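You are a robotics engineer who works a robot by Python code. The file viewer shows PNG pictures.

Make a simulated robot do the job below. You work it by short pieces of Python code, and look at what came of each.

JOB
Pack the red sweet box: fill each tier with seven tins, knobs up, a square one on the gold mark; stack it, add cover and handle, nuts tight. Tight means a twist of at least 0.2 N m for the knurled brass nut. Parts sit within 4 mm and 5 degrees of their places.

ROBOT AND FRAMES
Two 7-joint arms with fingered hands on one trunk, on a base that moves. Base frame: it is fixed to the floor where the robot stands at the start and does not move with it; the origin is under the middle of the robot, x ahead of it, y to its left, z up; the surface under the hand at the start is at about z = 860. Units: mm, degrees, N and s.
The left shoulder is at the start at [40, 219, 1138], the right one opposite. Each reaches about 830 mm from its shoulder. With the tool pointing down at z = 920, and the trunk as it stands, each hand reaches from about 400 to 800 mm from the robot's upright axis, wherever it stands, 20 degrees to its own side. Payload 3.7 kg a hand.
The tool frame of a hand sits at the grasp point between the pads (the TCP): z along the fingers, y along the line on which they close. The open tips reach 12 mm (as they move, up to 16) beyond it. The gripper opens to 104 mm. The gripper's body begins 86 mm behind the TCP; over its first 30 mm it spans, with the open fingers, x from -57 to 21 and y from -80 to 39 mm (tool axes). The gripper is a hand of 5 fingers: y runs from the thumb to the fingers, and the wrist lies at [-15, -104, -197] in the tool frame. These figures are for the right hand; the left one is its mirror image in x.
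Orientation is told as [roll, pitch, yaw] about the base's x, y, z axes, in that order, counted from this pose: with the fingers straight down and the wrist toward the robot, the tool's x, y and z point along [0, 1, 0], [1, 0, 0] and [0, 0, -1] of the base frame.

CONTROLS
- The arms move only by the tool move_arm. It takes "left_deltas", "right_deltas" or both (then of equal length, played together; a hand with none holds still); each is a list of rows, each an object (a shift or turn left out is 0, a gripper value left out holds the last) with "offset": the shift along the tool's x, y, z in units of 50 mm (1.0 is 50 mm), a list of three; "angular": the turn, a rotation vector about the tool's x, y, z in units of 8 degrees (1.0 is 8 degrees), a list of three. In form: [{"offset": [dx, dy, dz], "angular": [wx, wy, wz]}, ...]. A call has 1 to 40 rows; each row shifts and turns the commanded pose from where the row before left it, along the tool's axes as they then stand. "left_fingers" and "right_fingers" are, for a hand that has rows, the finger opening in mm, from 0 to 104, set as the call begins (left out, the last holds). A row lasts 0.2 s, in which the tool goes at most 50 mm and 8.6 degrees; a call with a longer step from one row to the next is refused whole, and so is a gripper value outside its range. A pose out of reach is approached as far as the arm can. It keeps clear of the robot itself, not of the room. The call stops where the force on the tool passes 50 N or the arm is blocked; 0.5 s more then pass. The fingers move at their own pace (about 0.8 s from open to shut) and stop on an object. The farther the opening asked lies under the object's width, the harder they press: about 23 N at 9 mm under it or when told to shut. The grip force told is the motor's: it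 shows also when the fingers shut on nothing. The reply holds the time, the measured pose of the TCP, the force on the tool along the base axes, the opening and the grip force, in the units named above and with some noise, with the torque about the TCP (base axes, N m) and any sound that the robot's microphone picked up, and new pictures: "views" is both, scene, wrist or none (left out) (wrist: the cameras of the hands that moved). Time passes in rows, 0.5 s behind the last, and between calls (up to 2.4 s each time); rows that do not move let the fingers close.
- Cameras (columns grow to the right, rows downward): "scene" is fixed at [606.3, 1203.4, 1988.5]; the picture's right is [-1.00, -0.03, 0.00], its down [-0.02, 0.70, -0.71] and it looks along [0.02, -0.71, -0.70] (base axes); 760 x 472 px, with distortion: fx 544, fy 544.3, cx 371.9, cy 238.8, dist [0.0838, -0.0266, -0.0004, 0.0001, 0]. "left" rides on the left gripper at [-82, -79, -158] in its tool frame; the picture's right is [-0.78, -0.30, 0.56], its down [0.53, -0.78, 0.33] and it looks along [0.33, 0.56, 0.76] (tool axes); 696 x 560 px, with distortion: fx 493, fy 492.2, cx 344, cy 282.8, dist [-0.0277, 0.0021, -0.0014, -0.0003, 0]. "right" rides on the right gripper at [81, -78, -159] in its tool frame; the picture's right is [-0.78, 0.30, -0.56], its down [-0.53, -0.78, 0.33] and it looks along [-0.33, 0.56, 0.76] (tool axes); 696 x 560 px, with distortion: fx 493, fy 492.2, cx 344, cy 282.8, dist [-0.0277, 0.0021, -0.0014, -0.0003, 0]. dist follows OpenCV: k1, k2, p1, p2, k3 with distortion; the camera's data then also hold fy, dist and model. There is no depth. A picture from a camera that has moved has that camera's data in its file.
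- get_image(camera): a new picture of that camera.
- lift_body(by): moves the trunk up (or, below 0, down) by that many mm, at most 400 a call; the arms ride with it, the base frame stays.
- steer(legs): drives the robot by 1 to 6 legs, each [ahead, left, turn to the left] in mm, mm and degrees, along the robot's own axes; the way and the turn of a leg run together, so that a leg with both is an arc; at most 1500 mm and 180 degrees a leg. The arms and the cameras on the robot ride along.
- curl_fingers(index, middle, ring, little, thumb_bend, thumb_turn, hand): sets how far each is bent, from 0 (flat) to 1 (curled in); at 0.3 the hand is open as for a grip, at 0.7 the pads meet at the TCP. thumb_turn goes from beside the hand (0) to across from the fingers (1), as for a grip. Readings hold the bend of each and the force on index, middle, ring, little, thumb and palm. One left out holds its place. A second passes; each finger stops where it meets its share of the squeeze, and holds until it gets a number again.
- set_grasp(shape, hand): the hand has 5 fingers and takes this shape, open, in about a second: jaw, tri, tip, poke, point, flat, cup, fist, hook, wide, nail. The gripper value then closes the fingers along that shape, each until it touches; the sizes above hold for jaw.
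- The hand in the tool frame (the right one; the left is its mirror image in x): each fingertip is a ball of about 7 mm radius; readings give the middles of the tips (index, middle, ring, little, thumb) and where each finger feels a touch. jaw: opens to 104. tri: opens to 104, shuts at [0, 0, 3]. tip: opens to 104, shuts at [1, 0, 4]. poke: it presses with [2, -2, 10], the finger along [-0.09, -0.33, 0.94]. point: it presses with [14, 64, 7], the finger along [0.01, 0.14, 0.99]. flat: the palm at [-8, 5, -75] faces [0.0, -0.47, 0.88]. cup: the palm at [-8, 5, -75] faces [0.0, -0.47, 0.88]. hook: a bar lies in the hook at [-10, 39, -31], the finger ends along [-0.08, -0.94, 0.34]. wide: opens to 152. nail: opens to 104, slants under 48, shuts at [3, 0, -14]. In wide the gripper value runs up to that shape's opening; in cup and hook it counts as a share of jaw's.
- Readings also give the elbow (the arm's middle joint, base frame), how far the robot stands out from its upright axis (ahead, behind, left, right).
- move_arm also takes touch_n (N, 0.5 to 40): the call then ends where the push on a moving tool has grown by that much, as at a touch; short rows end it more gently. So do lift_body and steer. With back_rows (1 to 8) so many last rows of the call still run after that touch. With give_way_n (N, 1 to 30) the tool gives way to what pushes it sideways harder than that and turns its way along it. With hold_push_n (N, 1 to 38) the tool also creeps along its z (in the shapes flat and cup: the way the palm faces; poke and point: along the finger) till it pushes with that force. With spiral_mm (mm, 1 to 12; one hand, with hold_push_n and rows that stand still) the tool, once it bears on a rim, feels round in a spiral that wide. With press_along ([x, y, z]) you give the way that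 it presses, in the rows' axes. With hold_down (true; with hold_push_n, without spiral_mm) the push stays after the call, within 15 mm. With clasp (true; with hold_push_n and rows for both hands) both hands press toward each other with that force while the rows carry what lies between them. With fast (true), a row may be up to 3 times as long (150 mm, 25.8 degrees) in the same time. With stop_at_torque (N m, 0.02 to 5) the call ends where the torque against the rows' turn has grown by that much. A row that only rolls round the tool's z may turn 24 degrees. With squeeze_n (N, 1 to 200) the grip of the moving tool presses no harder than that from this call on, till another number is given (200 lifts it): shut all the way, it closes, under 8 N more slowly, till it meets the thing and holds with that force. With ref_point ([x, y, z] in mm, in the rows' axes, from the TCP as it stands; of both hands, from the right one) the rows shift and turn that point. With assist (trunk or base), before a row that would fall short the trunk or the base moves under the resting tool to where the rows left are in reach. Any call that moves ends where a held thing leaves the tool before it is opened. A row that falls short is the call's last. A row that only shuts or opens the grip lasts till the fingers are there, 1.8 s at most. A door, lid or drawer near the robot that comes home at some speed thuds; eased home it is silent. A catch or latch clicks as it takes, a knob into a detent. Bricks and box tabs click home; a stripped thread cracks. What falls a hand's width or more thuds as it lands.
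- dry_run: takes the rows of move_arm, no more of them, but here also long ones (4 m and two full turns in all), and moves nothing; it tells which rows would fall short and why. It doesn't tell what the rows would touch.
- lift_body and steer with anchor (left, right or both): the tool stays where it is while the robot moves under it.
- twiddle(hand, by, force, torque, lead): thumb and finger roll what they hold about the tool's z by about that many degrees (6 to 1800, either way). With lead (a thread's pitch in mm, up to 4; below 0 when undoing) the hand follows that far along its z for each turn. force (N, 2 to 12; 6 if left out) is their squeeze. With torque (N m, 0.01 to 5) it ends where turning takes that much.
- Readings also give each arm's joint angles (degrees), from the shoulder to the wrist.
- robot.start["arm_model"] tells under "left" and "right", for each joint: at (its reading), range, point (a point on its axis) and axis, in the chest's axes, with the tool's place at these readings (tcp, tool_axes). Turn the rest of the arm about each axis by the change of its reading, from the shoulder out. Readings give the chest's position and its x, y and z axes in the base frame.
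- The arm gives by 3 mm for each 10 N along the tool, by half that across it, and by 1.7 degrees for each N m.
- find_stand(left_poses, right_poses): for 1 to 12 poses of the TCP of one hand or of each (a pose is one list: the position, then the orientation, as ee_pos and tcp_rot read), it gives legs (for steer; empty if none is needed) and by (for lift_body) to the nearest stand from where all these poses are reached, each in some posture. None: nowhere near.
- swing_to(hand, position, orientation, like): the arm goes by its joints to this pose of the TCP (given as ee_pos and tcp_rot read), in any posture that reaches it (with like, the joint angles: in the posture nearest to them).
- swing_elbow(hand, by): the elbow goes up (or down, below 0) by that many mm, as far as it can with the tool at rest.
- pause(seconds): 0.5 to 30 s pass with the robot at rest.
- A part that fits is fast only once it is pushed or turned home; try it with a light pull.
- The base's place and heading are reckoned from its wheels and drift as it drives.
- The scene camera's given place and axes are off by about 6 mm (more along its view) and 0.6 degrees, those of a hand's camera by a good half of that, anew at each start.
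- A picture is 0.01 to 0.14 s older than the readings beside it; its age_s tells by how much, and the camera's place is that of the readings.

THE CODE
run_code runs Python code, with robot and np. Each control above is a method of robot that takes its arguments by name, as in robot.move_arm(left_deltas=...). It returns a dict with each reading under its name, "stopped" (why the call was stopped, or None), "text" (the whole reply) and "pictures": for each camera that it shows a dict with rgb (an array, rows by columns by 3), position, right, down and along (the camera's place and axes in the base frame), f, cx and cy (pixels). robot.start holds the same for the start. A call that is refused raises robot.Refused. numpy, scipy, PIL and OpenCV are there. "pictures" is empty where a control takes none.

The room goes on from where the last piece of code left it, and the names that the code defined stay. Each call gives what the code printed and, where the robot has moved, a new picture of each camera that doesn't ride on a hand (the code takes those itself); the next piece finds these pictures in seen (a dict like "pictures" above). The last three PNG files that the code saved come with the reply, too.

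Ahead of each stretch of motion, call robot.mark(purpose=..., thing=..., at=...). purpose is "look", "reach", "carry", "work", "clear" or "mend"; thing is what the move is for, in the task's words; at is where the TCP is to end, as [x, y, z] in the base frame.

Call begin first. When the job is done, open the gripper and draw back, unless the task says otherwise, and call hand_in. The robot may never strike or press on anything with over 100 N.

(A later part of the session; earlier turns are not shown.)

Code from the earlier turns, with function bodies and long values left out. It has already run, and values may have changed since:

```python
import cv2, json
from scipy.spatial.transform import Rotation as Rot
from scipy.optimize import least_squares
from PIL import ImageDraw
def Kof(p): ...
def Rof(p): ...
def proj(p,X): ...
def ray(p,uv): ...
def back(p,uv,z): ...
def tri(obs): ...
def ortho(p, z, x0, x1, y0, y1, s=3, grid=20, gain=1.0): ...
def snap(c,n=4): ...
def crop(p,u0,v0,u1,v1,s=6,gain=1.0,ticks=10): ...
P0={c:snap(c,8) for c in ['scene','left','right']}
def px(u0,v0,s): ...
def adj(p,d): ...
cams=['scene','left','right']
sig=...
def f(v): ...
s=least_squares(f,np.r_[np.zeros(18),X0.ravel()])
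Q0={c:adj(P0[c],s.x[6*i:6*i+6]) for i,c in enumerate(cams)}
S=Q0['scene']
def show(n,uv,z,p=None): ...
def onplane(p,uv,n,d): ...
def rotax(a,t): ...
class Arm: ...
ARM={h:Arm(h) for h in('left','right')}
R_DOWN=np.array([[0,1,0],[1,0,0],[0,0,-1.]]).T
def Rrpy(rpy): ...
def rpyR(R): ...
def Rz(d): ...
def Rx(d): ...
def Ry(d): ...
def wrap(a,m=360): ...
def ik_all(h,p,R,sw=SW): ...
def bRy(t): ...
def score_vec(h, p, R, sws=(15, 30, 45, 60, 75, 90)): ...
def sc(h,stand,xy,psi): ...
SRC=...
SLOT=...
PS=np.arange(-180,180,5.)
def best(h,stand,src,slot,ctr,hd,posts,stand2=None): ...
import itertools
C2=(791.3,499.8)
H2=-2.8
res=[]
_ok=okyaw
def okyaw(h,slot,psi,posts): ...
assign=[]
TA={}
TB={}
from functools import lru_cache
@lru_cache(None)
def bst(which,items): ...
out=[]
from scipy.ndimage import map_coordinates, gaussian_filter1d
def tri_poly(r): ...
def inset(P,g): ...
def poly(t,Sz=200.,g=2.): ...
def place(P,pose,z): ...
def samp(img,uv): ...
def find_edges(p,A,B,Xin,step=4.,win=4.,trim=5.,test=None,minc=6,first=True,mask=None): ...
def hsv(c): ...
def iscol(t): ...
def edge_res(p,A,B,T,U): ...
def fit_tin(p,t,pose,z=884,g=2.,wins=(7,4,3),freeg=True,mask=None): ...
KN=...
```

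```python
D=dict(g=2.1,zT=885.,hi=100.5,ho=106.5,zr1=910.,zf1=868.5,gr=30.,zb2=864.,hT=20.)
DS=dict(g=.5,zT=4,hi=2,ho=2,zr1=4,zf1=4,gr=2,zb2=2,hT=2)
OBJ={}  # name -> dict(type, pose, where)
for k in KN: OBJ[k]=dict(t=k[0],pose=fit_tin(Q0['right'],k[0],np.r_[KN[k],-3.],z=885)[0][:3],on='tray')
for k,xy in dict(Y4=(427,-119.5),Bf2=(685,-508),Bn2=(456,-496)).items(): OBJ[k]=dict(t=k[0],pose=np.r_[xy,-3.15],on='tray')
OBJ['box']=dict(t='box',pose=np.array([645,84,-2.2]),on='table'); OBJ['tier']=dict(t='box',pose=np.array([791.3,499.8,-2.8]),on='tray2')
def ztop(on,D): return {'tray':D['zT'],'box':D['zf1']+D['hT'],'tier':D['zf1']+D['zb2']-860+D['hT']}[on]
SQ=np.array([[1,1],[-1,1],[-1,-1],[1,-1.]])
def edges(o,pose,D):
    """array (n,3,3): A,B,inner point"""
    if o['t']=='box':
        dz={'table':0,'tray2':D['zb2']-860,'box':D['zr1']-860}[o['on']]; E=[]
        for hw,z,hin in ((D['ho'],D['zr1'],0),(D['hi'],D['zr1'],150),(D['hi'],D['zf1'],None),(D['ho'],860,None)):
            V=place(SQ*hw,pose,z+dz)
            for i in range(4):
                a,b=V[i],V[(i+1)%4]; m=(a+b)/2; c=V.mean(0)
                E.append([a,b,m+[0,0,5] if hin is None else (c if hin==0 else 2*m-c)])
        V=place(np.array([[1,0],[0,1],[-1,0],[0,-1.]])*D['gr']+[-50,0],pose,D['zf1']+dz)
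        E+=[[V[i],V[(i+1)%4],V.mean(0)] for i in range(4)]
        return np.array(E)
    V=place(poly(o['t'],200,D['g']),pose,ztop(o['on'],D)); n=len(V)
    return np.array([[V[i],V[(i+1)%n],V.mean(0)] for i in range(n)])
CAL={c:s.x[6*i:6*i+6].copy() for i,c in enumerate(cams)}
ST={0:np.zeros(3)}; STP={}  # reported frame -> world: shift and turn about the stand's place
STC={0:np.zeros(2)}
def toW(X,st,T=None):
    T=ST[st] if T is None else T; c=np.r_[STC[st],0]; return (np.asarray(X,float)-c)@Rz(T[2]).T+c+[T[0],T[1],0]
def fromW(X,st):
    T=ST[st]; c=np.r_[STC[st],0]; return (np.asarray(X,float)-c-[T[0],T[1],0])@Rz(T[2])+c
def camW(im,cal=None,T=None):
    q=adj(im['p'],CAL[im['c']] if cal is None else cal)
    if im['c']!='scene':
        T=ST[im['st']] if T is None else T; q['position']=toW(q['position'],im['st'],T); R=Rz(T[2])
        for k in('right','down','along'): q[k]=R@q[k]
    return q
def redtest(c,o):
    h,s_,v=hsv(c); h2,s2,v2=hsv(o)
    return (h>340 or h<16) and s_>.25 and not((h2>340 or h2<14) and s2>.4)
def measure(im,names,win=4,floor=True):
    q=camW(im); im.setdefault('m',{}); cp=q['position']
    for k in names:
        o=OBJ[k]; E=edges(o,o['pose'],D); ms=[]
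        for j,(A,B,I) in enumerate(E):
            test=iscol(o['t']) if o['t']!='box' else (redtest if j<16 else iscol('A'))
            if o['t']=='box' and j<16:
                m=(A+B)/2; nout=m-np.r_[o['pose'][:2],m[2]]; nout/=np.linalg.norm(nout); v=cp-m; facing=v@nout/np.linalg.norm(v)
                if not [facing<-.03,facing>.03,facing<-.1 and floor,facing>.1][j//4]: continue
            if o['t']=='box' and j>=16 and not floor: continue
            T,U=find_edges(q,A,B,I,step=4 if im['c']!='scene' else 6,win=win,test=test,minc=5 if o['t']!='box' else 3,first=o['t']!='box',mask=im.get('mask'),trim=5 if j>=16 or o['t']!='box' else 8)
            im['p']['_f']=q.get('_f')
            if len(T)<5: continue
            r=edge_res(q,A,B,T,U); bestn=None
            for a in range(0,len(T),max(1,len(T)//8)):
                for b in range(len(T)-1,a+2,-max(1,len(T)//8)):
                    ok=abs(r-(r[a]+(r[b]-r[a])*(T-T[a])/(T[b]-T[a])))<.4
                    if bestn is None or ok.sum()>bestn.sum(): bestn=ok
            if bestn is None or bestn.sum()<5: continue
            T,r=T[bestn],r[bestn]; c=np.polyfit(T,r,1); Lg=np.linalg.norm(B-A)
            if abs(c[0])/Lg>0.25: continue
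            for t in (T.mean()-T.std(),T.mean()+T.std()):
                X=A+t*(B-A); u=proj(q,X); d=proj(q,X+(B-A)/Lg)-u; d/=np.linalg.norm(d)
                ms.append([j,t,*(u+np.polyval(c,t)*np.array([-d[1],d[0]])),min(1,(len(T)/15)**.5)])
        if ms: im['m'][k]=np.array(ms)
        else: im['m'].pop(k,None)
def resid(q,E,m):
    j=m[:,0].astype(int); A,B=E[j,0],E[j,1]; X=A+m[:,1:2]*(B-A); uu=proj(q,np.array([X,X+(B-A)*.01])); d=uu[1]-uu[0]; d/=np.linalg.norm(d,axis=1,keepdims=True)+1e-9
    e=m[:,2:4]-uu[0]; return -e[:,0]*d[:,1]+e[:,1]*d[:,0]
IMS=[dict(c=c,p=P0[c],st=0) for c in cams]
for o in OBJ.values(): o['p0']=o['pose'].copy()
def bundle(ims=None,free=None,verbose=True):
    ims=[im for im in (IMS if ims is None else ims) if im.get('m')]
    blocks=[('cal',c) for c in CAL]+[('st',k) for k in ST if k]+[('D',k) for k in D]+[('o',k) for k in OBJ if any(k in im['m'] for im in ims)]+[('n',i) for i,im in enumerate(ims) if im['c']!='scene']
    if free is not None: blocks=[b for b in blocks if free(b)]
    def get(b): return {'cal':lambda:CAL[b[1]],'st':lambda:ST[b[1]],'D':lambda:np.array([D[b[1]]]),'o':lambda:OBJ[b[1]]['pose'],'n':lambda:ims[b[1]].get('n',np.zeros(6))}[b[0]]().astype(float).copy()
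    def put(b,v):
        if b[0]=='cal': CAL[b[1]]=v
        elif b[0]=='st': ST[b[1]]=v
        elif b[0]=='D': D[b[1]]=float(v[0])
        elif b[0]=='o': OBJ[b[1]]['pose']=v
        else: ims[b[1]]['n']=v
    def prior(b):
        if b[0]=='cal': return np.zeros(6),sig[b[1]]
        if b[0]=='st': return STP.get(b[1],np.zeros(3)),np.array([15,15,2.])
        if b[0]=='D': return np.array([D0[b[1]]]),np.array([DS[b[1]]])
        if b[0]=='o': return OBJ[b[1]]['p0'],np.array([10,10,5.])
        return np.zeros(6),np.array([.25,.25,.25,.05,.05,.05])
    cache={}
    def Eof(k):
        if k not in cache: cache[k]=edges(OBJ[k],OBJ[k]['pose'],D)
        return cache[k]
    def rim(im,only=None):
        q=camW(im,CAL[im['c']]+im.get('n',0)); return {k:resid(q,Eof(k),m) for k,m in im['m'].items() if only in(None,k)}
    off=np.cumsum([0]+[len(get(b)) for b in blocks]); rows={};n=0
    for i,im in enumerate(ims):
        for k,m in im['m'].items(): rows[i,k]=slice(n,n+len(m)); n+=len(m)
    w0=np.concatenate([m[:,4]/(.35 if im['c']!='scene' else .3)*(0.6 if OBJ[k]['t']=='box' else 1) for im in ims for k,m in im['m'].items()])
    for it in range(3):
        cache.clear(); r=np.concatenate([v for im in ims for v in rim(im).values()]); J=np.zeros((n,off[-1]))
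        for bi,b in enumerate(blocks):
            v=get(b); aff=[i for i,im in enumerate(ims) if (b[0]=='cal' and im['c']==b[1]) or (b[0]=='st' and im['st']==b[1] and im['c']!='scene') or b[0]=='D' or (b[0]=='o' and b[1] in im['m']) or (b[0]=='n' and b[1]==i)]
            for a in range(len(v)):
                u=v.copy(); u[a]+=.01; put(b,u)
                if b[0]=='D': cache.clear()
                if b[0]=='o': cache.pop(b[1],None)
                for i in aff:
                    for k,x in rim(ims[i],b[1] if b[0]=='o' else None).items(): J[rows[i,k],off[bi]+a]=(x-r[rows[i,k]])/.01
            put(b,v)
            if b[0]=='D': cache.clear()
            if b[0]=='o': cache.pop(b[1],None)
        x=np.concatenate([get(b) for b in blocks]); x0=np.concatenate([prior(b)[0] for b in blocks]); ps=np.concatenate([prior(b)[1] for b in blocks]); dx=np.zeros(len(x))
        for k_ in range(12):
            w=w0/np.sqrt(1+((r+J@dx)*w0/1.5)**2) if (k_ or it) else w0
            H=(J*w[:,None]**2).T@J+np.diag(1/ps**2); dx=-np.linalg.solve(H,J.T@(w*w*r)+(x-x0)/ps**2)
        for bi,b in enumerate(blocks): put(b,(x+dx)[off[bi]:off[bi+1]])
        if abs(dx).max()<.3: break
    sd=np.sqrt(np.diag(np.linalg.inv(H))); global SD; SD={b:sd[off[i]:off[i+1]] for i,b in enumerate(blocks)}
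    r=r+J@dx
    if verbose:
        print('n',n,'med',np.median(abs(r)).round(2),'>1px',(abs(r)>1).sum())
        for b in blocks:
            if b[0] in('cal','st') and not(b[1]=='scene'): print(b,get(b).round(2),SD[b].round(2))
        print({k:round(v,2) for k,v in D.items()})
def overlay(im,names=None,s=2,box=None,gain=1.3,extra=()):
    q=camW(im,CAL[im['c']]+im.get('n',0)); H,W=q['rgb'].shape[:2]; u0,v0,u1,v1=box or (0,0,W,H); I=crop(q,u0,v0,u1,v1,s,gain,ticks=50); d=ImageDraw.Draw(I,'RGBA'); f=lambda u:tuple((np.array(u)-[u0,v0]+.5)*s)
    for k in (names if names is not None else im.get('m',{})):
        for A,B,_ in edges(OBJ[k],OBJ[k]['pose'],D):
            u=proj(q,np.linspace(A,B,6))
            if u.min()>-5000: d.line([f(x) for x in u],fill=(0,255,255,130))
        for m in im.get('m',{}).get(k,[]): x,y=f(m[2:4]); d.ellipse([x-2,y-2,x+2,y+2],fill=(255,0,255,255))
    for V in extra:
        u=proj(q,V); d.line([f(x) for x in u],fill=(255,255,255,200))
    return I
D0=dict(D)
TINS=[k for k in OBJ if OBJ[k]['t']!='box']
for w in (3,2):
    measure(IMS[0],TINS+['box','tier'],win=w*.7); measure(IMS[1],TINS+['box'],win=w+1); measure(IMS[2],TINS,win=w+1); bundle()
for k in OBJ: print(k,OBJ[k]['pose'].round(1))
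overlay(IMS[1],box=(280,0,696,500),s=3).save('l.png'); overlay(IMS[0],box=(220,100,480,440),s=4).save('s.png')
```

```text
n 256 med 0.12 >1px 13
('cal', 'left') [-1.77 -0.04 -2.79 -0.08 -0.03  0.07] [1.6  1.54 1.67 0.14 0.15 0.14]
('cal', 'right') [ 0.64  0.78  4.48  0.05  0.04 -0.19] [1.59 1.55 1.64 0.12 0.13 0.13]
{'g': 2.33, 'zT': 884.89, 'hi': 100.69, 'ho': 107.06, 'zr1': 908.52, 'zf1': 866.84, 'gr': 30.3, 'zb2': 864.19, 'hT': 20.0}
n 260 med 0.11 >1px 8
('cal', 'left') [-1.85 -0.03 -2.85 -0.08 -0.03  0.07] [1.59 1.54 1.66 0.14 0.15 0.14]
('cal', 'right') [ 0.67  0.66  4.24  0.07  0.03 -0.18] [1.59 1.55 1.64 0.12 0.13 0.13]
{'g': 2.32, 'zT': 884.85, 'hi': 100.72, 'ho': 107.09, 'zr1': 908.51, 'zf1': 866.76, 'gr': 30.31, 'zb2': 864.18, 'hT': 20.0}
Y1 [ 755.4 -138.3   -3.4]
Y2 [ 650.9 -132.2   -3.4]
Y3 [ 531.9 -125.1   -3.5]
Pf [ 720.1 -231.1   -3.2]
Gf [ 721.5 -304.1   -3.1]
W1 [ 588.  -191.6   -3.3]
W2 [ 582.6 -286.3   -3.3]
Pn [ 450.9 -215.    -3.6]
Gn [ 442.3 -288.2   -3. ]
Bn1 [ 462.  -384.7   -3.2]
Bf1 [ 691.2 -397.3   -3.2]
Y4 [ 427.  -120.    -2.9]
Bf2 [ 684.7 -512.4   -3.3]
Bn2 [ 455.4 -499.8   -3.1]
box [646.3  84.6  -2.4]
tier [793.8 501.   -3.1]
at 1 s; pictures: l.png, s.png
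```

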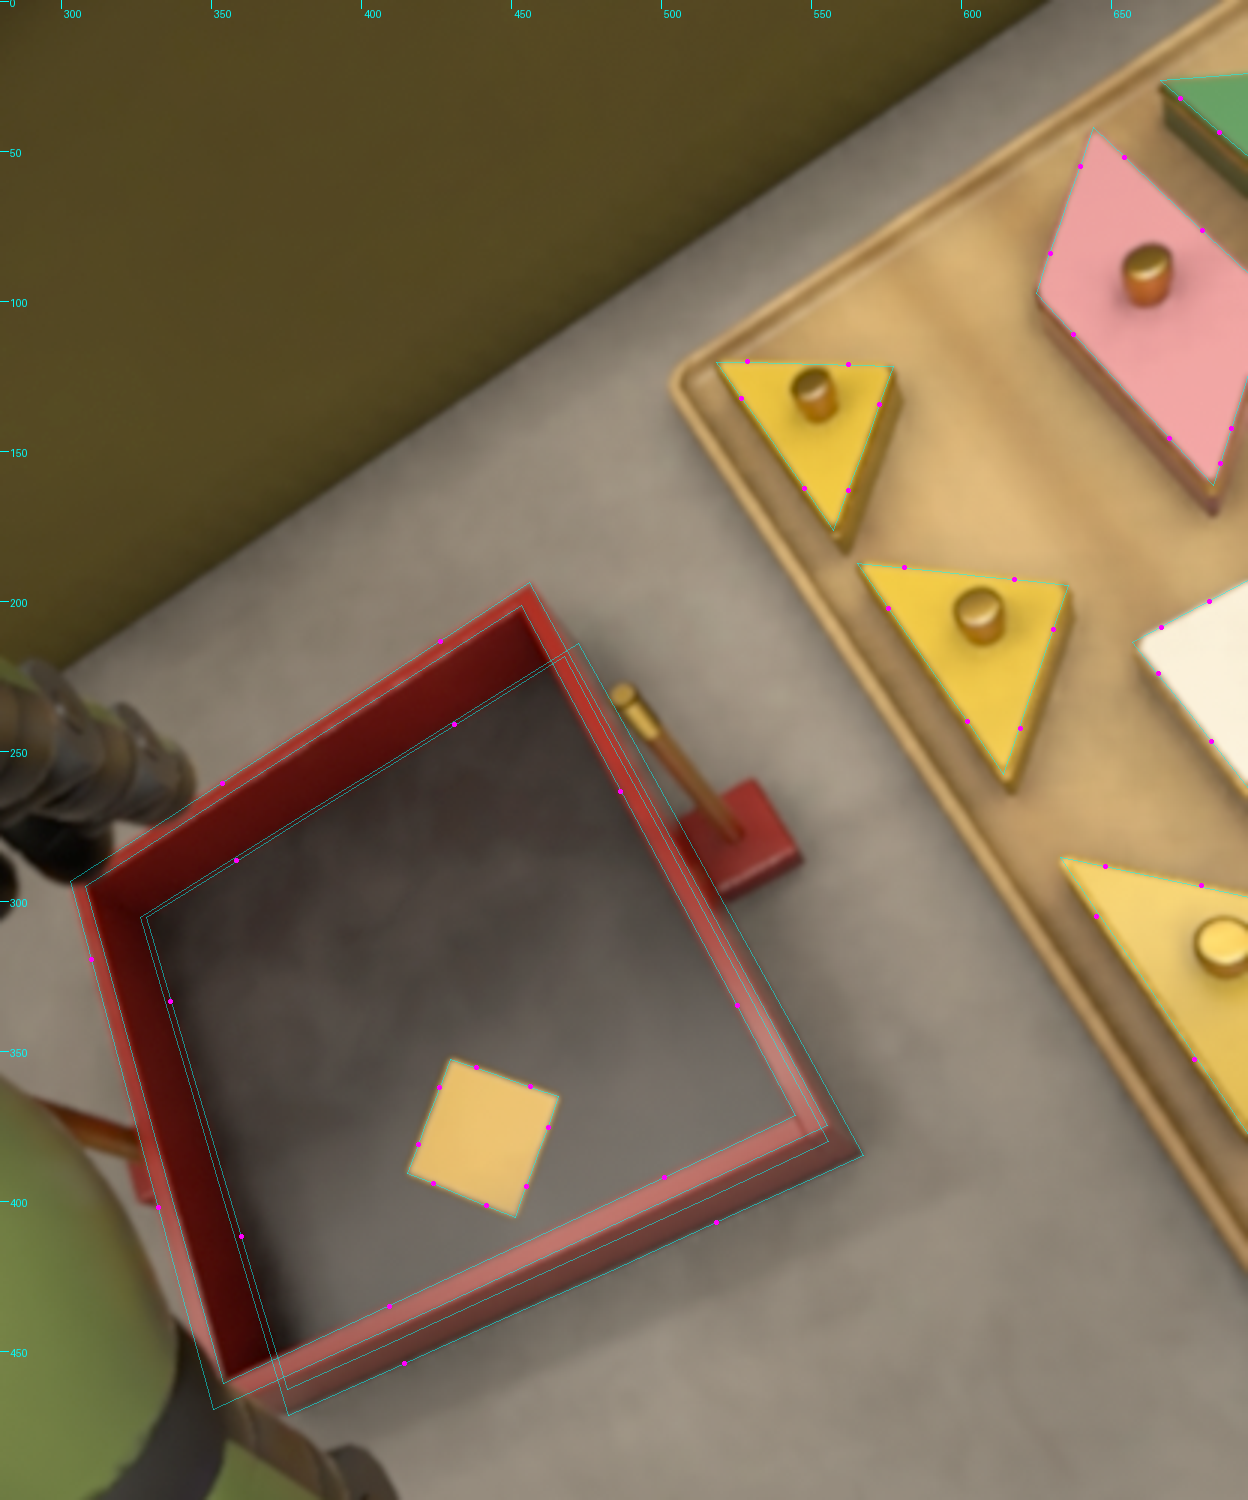

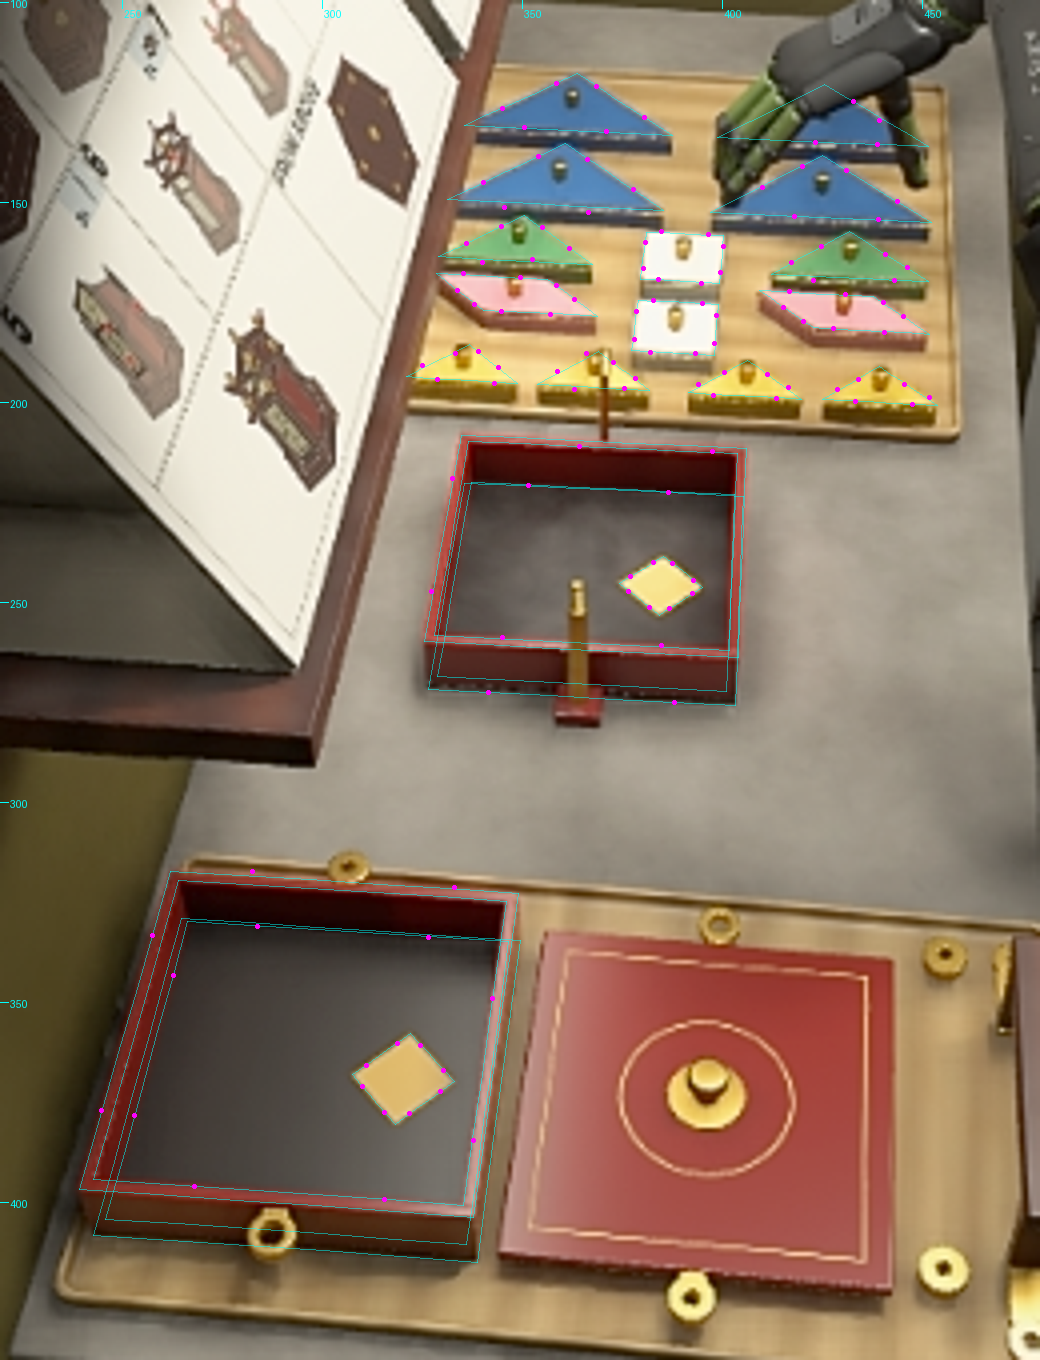

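```python
D['z0']=860.;D0['z0']=860.;DS['z0']=3.
def ztop(on,D): return {'tray':D['zT'],'box':D['zf1']+D['hT'],'tier':D['zf1']+D['zb2']-D['z0']+D['hT']}[on]
def edges(o,pose,D):
    if o['t']=='box':
        dz={'table':0,'tray2':D['zb2']-D['z0'],'box':D['zr1']-D['z0']}[o['on']]; E=[]
        for hw,z,hin in ((D['ho'],D['zr1'],0),(D['hi'],D['zr1'],150),(D['hi'],D['zf1'],None),(D['ho'],D['z0'],None)):
            V=place(SQ*hw,pose,z+dz)
            for i in range(4):
                a,b=V[i],V[(i+1)%4]; m=(a+b)/2; c=V.mean(0)
                E.append([a,b,m+[0,0,5] if hin is None else (c if hin==0 else 2*m-c)])
        V=place(np.array([[1,0],[0,1],[-1,0],[0,-1.]])*D['gr']+[-50,0],pose,D['zf1']+dz)
        E+=[[V[i],V[(i+1)%4],V.mean(0)] for i in range(4)]
        return np.array(E)
    V=place(poly(o['t'],200,D['g']),pose,ztop(o['on'],D)); n=len(V)
    return np.array([[V[i],V[(i+1)%n],V.mean(0)] for i in range(n)])
SRC={k:tuple(OBJ[k]['pose'][:2]) for k in TINS}; C2=tuple(OBJ['tier']['pose'][:2]); C1=tuple(OBJ['box']['pose'][:2])
for up in (45,90):
  TA={};TB={}
  for y in range(-90,91,30):
    for th in range(10,46,5):
      st=(35+0.068*y,y,th,up); d={(sl,s_):best('right',st,s_,sl,C1,-2.4,True) for sl in SLOT for s_ in SRC if s_[0]==SLOT[sl][2] and sl!='P'}
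      for s_ in ('Bf1','Bn1','Bf2','Bn2'):
        ps=np.arange(60,121,5.); v=sc('right',st,SRC[s_],ps); d['L22',s_]=(round(v.max()),int(ps[v.argmax()]),0)
      TA[st]=d
  for y in range(30,211,15):
    for th in range(-80,-39,5):
      st=(40+0.068*y,y,th,up); d={(sl,s_):best('left',st,s_,sl,C2,-3.1,False) for sl in SLOT for s_ in SRC if s_[0]==SLOT[sl][2] and sl!='L2'}
      for s_ in('Pn','Pf'): d['P1',s_]=best('left',st,s_,'P',C1,-2.4,True)
      TB[st]=d
  bst.cache_clear(); out=[]
  for a,b in assign:
    a=dict(a);b=dict(b);a['L22']=b.pop('L2')
    va,sa=bst('A',tuple(a.items())); vb,sb=bst('B',tuple(b.items())); out.append((min(va,vb)+.2*(va+vb),sa,sb,a,b))
  out.sort(key=lambda r:-r[0])
  for o in out[:2]:
    print(round(o[0],1),o[1],o[2]); print('  A',{k:TA[o[1]][k] for k in o[3].items()}); print('  B',{k:TB[o[2]][k] for k in o[4].items()})
```

```text
22.9 (28.88, -90, 25, 45) (49.18, 135, -55, 45)
  A {('S1', 'Y1'): (45, -5, 85), ('S2', 'Y4'): (24, 170, -10), ('Sq', 'W1'): (48, 85, 40), ('M', 'Gf'): (35, 65, 20), ('L1', 'Bf2'): (37, 30, 30), ('L2', 'Bf1'): (19, 75, -15), ('L22', 'Bn2'): (18, 65, 0)}
  B {('S1', 'Y2'): (15, -25, 65), ('S2', 'Y3'): (32, -155, 25), ('Sq', 'W2'): (28, -50, -5), ('M', 'Gn'): (12, -5, -50), ('P', 'Pn'): (34, -165, 15), ('P1', 'Pf'): (31, -25, -25), ('L1', 'Bn1'): (13, -15, -15)}
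22.9 (28.88, -90, 35, 45) (49.18, 135, -55, 45)
  A {('S1', 'Y1'): (50, 5, 95), ('S2', 'Y4'): (24, 175, -5), ('Sq', 'W1'): (45, 95, 50), ('M', 'Gf'): (30, 80, 35), ('L1', 'Bn2'): (21, 15, 15), ('L2', 'Bf2'): (18, 55, -35), ('L22', 'Bf1'): (37, 65, 0)}
  B {('S1', 'Y2'): (15, -25, 65), ('S2', 'Y3'): (32, -155, 25), ('Sq', 'W2'): (28, -50, -5), ('M', 'Gn'): (12, -5, -50), ('P', 'Pn'): (34, -165, 15), ('P1', 'Pf'): (31, -25, -25), ('L1', 'Bn1'): (13, -15, -15)}
24.5 (32.96, -30, 25, 90) (50.2, 150, -65, 90)
  A {('S1', 'Y1'): (54, 0, 90), ('S2', 'Y4'): (26, 165, -15), ('Sq', 'W1'): (47, 90, 45), ('M', 'Gf'): (20, 65, 20), ('L1', 'Bf2'): (39, 5, 5), ('L2', 'Bf1'): (19, 55, -35), ('L22', 'Bn2'): (19, 60, 0)}
  B {('S1', 'Y2'): (21, -25, 65), ('S2', 'Y3'): (34, -165, 15), ('Sq', 'W2'): (32, -30, 15), ('M', 'Gn'): (13, -5, -50), ('P', 'Pf'): (35, -10, -10), ('P1', 'Pn'): (28, 175, -5), ('L1', 'Bn1'): (13, -5, -5)}
24.5 (32.96, -30, 25, 90) (50.2, 150, -65, 90)
  A {('S1', 'Y1'): (54, 0, 90), ('S2', 'Y4'): (26, 165, -15), ('Sq', 'W1'): (47, 90, 45), ('M', 'Gf'): (20, 65, 20), ('L1', 'Bf2'): (39, 5, 5), ('L2', 'Bf1'): (19, 55, -35), ('L22', 'Bn2'): (19, 60, 0)}
  B {('S1', 'Y2'): (21, -25, 65), ('S2', 'Y3'): (34, -165, 15), ('Sq', 'W2'): (32, -30, 15), ('M', 'Gn'): (13, -5, -50), ('P', 'Pn'): (35, -170, 10), ('P1', 'Pf'): (28, -5, -5), ('L1', 'Bn1'): (13, -5, -5)}
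at 1 s; pictures: none, as the robot has not moved
```

```python
print(back(S,np.array([[545,440],[600,412],[505,425.]]),20).round(0))
def brief(r,h=None):
    hs=[h] if h else ['left','right']
    print('t',r['clock'],'stopped:',r['stopped'],'base',r['robot x, y, heading'],'chest',r['chest position'])
    for h in hs: print(' ',h,r[h+'_ee_pos'],r[h+'_tcp_rot'],'F',r[h+'_force'],'M',r[h+'_moment'],'op',r[h+'_opening'],'grip',r[h+'_grasp_force'],'q',np.round(r[h+'_joint angles']).astype(int).tolist(),'el',np.round(r[h+'_elbow']).astype(int).tolist())
    known={'stopped','text','clock','trunk travel left (down, up)','robot x, y, heading','stands out','chest position','chest axes','pictures'}
    for k,v in r.items():
        if k not in known and not any(k==a+'_'+b for a in('left','right') for b in('ee_pos','tcp_rot','force','moment','opening','grasp_force','shape','bend','finger forces','fingertips','joint angles','elbow')): print('  *',k,v)
def leg_to(cur,tgt):
    th=tgt[2]-cur[2]; d=Rz(-cur[2])[:2,:2]@(np.array(tgt[:2])-cur[:2]); t=np.radians(th)
    k=1 if abs(t)<1e-6 else (t/2)/np.sin(t/2); v=k*Rz(-th/2)[:2,:2]@d
    return [float(v[0]),float(v[1]),float(th)]
robot.mark(purpose='reach',thing='pink tin for the lower tier',at=[720,-231,896])
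r=robot.set_grasp(shape='tri',hand='left')
r=robot.lift_body(by=80); brief(r)
lg=leg_to(np.array(r['robot x, y, heading']),(46,150,-63)); print(lg)
r=robot.steer(legs=[lg]); brief(r); print(r['chest axes'],r['stands out']); LAST=r
```

```text
[[ -18.  236.   20.]
 [-251.  115.   20.]
 [ 120.  184.   20.]]
t 3.3 stopped: None base [-0.5, 2.8, 0.1] chest [1.9, -1.1, 1217.4]
  left [500.0, 24.2, 1259.7] [0.1, 0.3, 0.0] F [-0.4, 0.8, -0.6] M [0.01, 0.0, 0.02] op 101.9 grip 0.2 q [105, 15, -63, 89, 67, -109, 65] el [337, 286, 1307]
  right [384.2, -309.8, 1229.2] [0.1, 0.1, -0.1] F [0.0, 0.2, 0.5] M [-0.01, 0.01, 0.02] op 102.0 grip 0.2 q [0, 114, 32, 122, -77, 74, -136] el [56, -503, 1356]
[-39.07842548205181, 157.68618516721898, -63.1]
t 6.4 stopped: None base [48.6, 148.9, -61.1] chest [46.5, 146.1, 1218.3]
  left [310.3, -278.4, 1261.1] [0.1, 0.0, -61.0] F [-0.4, 0.2, 0.4] M [-0.01, -0.01, -0.02] op 101.9 grip 0.1 q [105, 15, -63, 88, 67, -109, 65] el [461, -8, 1307]
  right [-37.6, -335.1, 1231.2] [0.1, 0.0, -61.1] F [-0.7, -0.7, -0.1] M [-0.01, 0.0, 0.03] op 102.0 grip 0.0 q [0, 114, 32, 121, -77, 74, -136] el [-366, -144, 1357]
[[0.4845, -0.8748, -0.0017], [0.8748, 0.4845, 0.0012], [-0.0002, -0.002, 1.0]] [577.0, 303.0, 356.0, 583.0]
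at 6 s; pictures: scene
```

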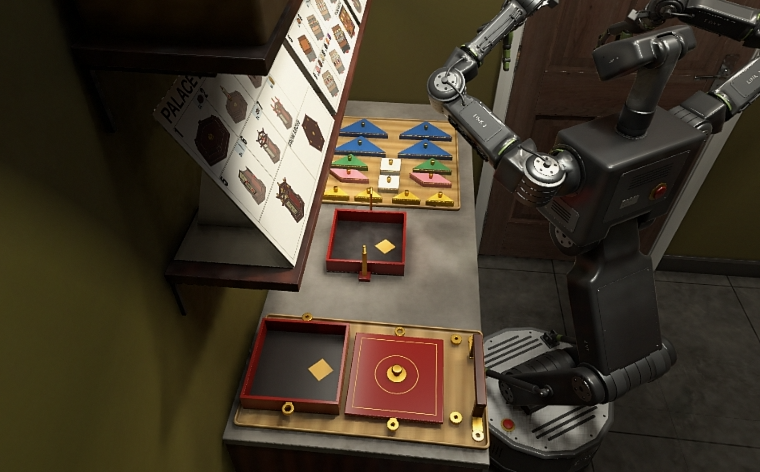

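```python
ST[1]=np.zeros(3); STC[1]=np.array(LAST['robot x, y, heading'][:2]); CUR=1
def shot(c,n=2):
    im=dict(c=c,p=snap(c,n),st=CUR); return im
im=shot('left'); overlay(im,TINS,s=2).save('l.png')
```

```text
at 6 s; pictures: l.png
```

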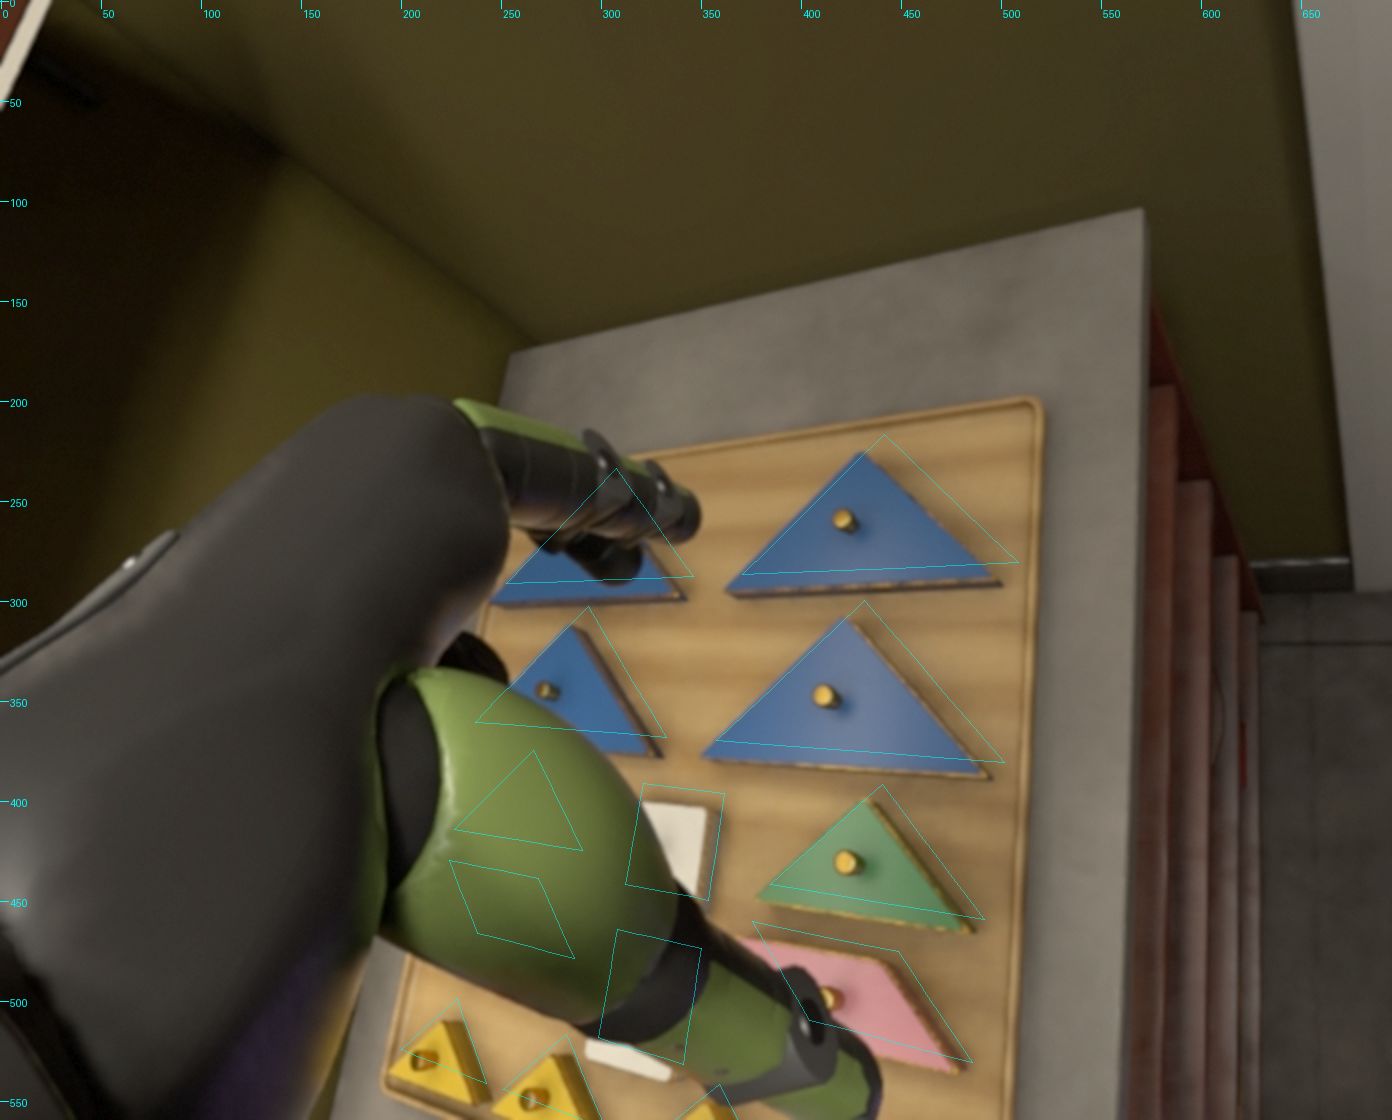

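```python
def locate(im,names,wins=(16,8,4),floor=True):
    for w in wins:
        measure(im,names,win=w,floor=floor); bundle([im],free=lambda b:b==('st',im['st']),verbose=False)
    print('stand',ST[im['st']].round(2),{k:len(m)//2 for k,m in im['m'].items()})
locate(im,['Bn1','Bn2','Gn','Y1','Bf1'])
measure(im,TINS,win=3); IMS.append(im); bundle()
def Rq(r,h): return Rrpy(r[h+'_tcp_rot'])
CMD={}
def sync(r,h): CMD[h]=(np.array(r[h+'_ee_pos'],float),Rq(r,h))
def poseR(xyz,yaw,tilt=None):
    "world pose -> pose in the reported frame"
    return fromW(xyz,CUR),Rz(yaw-ST[CUR][2])@(np.eye(3) if tilt is None else tilt)@R_DOWN
def nowW(r,h):
    R=Rz(ST[CUR][2])@Rq(r,h); return toW(r[h+'_ee_pos'],CUR),R
def rows_from(p,R,poses):
    rows=[]
    for p2,R2 in poses:
        rows.append({'offset':[float(x) for x in R.T@(p2-p)/50],'angular':[float(x) for x in np.degrees(Rot.from_matrix(R.T@R2).as_rotvec())/8]}); p,R=p2,R2
    return rows
def smooth_path(pts,yaws,tilts=None,vmax=42.,wmax=8.,rad=45.,ease=True):
    """polyline with rounded corners in (x,y,z,yaw,tilt xyz); yaws unwrapped. returns sampled array"""
    n=len(pts); Z=np.c_[np.array(pts,float),np.array(yaws,float),np.zeros((n,3)) if tilts is None else np.array(tilts,float)]
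    dense=[Z[0]]
    for i in range(1,n-1):
        l1=np.linalg.norm(Z[i,:3]-Z[i-1,:3]);l2=np.linalg.norm(Z[i+1,:3]-Z[i,:3])
        a=Z[i]+(Z[i-1]-Z[i])*min(.45,rad/max(l1,1e-6)); b=Z[i]+(Z[i+1]-Z[i])*min(.45,rad/max(l2,1e-6))
        dense+=list(np.linspace(dense[-1],a,12)[1:])
        dense+=[(1-t)**2*a+2*t*(1-t)*Z[i]+t*t*b for t in np.linspace(0,1,12)[1:]]
    dense+=list(np.linspace(dense[-1],Z[-1],12)[1:]); dense=np.array(dense); dd=np.diff(dense,axis=0)
    c=np.r_[0,np.cumsum(np.maximum(np.linalg.norm(dd[:,:3],axis=1)/vmax,np.linalg.norm(dd[:,3:],axis=1)/wmax))+1e-9*np.arange(1,len(dd)+1)]
    T=c[-1]
    if ease:
        N=int(np.ceil(T+1.1)); w=np.ones(N); w[0]=.5; w[-1]=.4
    else: N=max(1,int(np.ceil(T))); w=np.ones(N)
    ts=np.cumsum(w)/w.sum()*T
    return np.stack([np.interp(ts,c,dense[:,k]) for k in range(7)],-1)
def split_R(R):
    "R = Rz(yaw) @ tilt @ R_DOWN"
    M=R@R_DOWN.T; yaw=np.degrees(np.arctan2(M[1,0]-M[0,1],M[0,0]+M[1,1])); return yaw,np.degrees(Rot.from_matrix(Rz(-yaw)@M).as_rotvec())
def tiltR(v): return Rot.from_rotvec(np.radians(v)).as_matrix()
def plan(h,wps,start=None,**kw):
    """wps: list of (xyz,yaw[,tilt rotvec]) in the world; yaw is unwrapped about the heading of the robot"""
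    p,R=start or CMD[h]; y0,t0=split_R(Rz(ST[CUR][2])@R); hd=LAST['robot x, y, heading'][2]+(15 if h=='left' else -15); y0=hd+wrap(y0-hd)
    Z=smooth_path([toW(p,CUR)]+[w[0] for w in wps],[y0]+[w[1] for w in wps],[t0]+[w[2] if len(w)>2 else np.zeros(3) for w in wps],**kw)
    poses=[poseR(z[:3],z[3],tiltR(z[4:])) for z in Z]
    return rows_from(p,R,poses),poses
def dry(h,wps,**kw):
    rows,poses=plan(h,wps,**kw); r=robot.dry_run(**{h+'_deltas':rows}); print(len(rows),'rows:',r['text'].split('\n')[0])
rows,poses=None,None
sync(LAST,'left')
Pf=OBJ['Pf']['pose']
dry('left',[((Pf[0]-60,Pf[1],1020),-15),((Pf[0],Pf[1],950),-8),((Pf[0],Pf[1],896),-8)])
print(robot.dry_run(left_deltas=[{'offset':[0,0,0]}]))
```

```text
stand [-2.29  0.42 -1.21] {'Bn1': 3, 'Bn2': 3, 'Gn': 3, 'Y1': 3, 'Bf1': 3}
n 312 med 0.11 >1px 10
('cal', 'left') [-2.84  0.53 -1.9  -0.17 -0.22  0.21] [1.53 1.41 1.65 0.11 0.1  0.11]
('cal', 'right') [ 1.16  1.32  4.45 -0.    0.02 -0.23] [1.52 1.48 1.66 0.11 0.12 0.12]
('st', 1) [ 0.74  1.33 -1.3 ] [2.12 2.05 0.11]
{'g': 2.3, 'zT': 885.33, 'hi': 100.45, 'ho': 107.05, 'zr1': 908.16, 'zf1': 866.84, 'gr': 30.25, 'zb2': 864.5, 'hT': 20.0, 'z0': 860.24}
15 rows: every row is in reach
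{'stopped': None, 'text': 'every row is in reach\nleft fingertips at the last pose, as now bent (base frame): [[331.0, -331.0, 1259.0], [347.0, -323.0, 1258.0], [329.0, -258.0, 1317.0], [338.0, -251.0, 1324.0], [282.0, -224.0, 1260.0]]', 'every row is in reach': '', 'left fingertips at the last pose, as now bent (base frame)': [[331.0, -331.0, 1259.0], [347.0, -323.0, 1258.0], [329.0, -258.0, 1317.0], [338.0, -251.0, 1324.0], [282.0, -224.0, 1260.0]], 'pictures': {}}
at 6 s; pictures: scene
```

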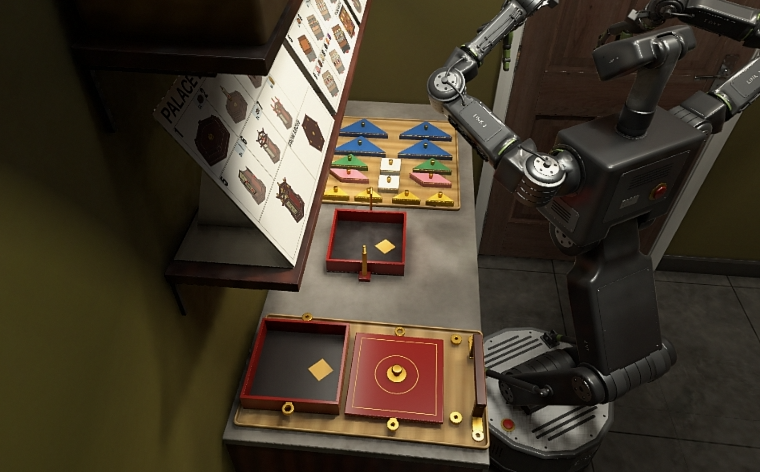

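```python
def go(h,wps,fingers=None,check=True,show=True,pk={},**kw):
    global LAST
    rows,poses=plan(h,wps,**pk)
    if check:
        t=robot.dry_run(**{h+'_deltas':rows})['text'].split('\n')[0]
        if 'every row' not in t: raise RuntimeError(t)
    a={h+'_deltas':rows}
    if fingers is not None: a[h+'_fingers']=fingers
    r=robot.move_arm(**a,**kw); LAST=r
    if r['stopped']: sync(r,h)
    else: CMD[h]=poses[-1]
    if show: brief(r,h); print('  err',(np.array(r[h+'_ee_pos'])-poses[-1][0]).round(1),np.degrees(Rot.from_matrix(Rq(r,h)@poses[-1][1].T).as_rotvec()).round(2),'tips',r[h+'_fingertips'][0],r[h+'_fingertips'][1],r[h+'_fingertips'][4],'ff',r[h+'_finger forces'])
    return r
def mark(p,thing,xyz): robot.mark(purpose=p,thing=thing,at=[float(x) for x in fromW(xyz,CUR).round(0)])
Pf=OBJ['Pf']['pose']
mark('reach','pink tin for the lower tier',(Pf[0],Pf[1],902))
r=go('left',[((Pf[0]-50,Pf[1],1010),-14),((Pf[0],Pf[1],940),-10)],fingers=30)
im=shot('left'); measure(im,TINS,win=6); overlay(im,TINS,s=2).save('l.png')
```

```text
t 10.3 stopped: None base [48.6, 148.9, -61.1] chest [47.8, 146.4, 1214.4]
  left [728.0, -212.0, 939.2] [0.2, -0.1, -8.7] F [-0.3, -1.1, 1.0] M [0.03, 0.03, 0.04] op 29.5 grip 0.1 q [80, 42, -86, 59, 48, -73, 78] el [550, 101, 1171]
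  * left joints allow a turn about the tool's z of [90.0, -40.0]
  err [-0.3  5.5 -0.8] [ 0.18 -0.13  0.  ] tips [-8.6, 21.8, 4.6] [7.6, 22.5, 3.6] [-0.1, -23.2, 2.8] ff [0.1, 0.0, 0.0, 0.0, 0.1, 0.0]
at 10 s; pictures: scene, l.png
```

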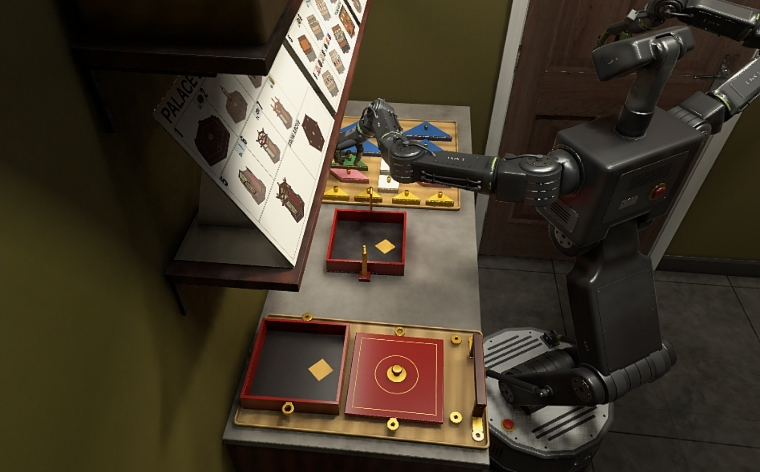

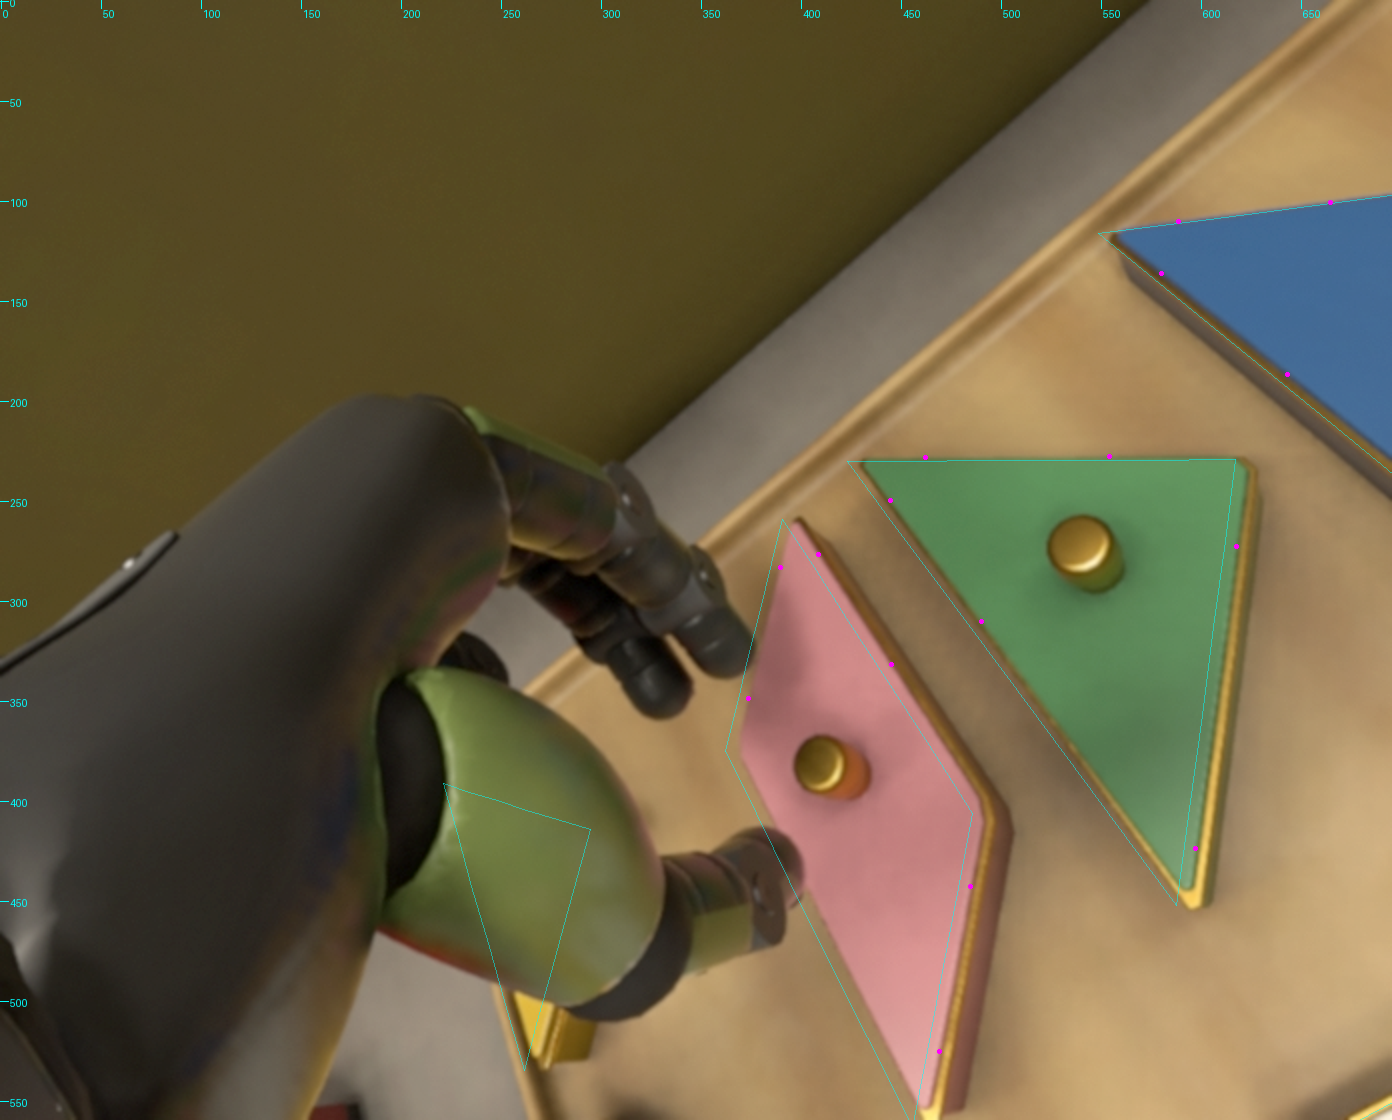

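```python
t=robot.dry_run(left_deltas=[{'offset':[0,0,0]}]); F=np.array(t['left fingertips at the last pose, as now bent (base frame)']); 
p=np.array(r['left_ee_pos']);R=Rq(r,'left'); print((F-(p+np.array(r['left_fingertips'])@R.T)).round(1))
for i in range(3):
    g=robot.get_image(camera='left'); q=g['pictures']['left']; print(g['taken'],q['position'],((q['position']-p)@R).round(1),(Rof(q)@R).round(3).tolist())
print(g['text'])
for i_,r_ in ((1,robot.start),):
    q=P0['left']; p=np.array(r_['left_ee_pos']);R=Rq(r_,'left'); print(((q['position']-p)@R).round(1),(Rof(q)@R).round(3).tolist())
print(r['chest axes'])
```

```text
[[ 0.7 -3.2  2.4]
 [ 0.6 -2.1  1.3]
 [ 1.3 -3.2  1.9]
 [ 0.7 -2.9  1.2]
 [ 0.9 -2.4  1.6]]
 [ 638.  -283.3 1095.2] [ -83.5  -77.9 -156.4] [[-0.776, -0.296, 0.557], [0.535, -0.777, 0.332], [0.335, 0.555, 0.761]]
 [ 638.  -283.3 1095.2] [ -83.5  -77.9 -156.4] [[-0.776, -0.296, 0.557], [0.535, -0.777, 0.332], [0.335, 0.555, 0.761]]
 [ 638.  -283.3 1095.2] [ -83.5  -77.9 -156.4] [[-0.776, -0.296, 0.557], [0.535, -0.777, 0.332], [0.335, 0.555, 0.761]]
taken
[ -81.1  -79.5 -156.3] [[-0.776, -0.295, 0.558], [0.535, -0.776, 0.334], [0.334, 0.558, 0.76]]
[[0.485, -0.8745, -0.0021], [0.8745, 0.485, 0.0002], [0.0009, -0.0019, 1.0]]
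at 10 s; pictures: scene
```

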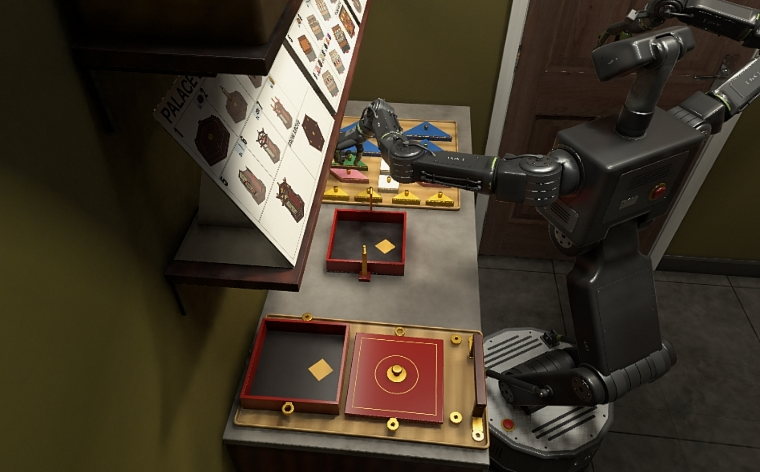

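```python
for i in range(2):
    r=robot.pause(seconds=0.5); brief(r,'left'); p=np.array(r['left_ee_pos']);R=Rq(r,'left')
    q=robot.get_image(camera='left')['pictures']['left']; print(q['position'],((q['position']-p)@R).round(1),r['chest axes'])
    t=robot.dry_run(left_deltas=[{'offset':[0,0,0]}]); F=np.array(t['left fingertips at the last pose, as now bent (base frame)']); print((F-(p+np.array(r['left_fingertips'])@R.T)).mean(0).round(1))
    A=ARM['left']; pf,Rf,_,_=A.fk(np.array(r['left_joint angles'])); C=np.array(r['chest axes']).T; print('fk',(C@pf+r['chest position']-p).round(1))
```

```text
t 10.8 stopped: None base [48.6, 148.9, -61.1] chest [47.8, 146.4, 1214.4]
  left [728.2, -211.9, 939.3] [0.2, -0.1, -8.7] F [0.0, 0.1, -0.6] M [0.0, 0.0, 0.01] op 29.5 grip 0.0 q [80, 42, -86, 59, 48, -73, 78] el [550, 101, 1171]
  * left_mean force [0.05, 0.0, 0.38]
  * right_mean force [0.19, 0.1, 0.54]
[ 638.2 -283.3 1095.4] [ -83.6  -77.9 -156.5] [[0.485, -0.8745, -0.0021], [0.8745, 0.485, 0.0001], [0.0009, -0.0019, 1.0]]
[ 0.6 -2.9  1.6]
fk [ 0.4 -0.1  0.2]
t 11.3 stopped: None base [48.6, 148.9, -61.1] chest [47.8, 146.5, 1214.4]
  left [728.1, -211.9, 939.4] [0.2, -0.1, -8.7] F [0.5, -0.5, 0.1] M [0.03, -0.02, -0.02] op 29.5 grip 0.0 q [80, 42, -86, 59, 48, -73, 78] el [550, 101, 1171]
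  * left_mean force [-0.18, -0.02, 0.37]
  * right_mean force [0.21, -0.06, -0.17]
[ 638.2 -283.3 1095.4] [ -83.6  -77.8 -156.4] [[0.485, -0.8745, -0.0021], [0.8745, 0.4851, 0.0001], [0.0009, -0.0019, 1.0]]
[ 0.7 -2.9  1.5]
fk [0.5 0.1 0.1]
at 11 s; pictures: scene
```

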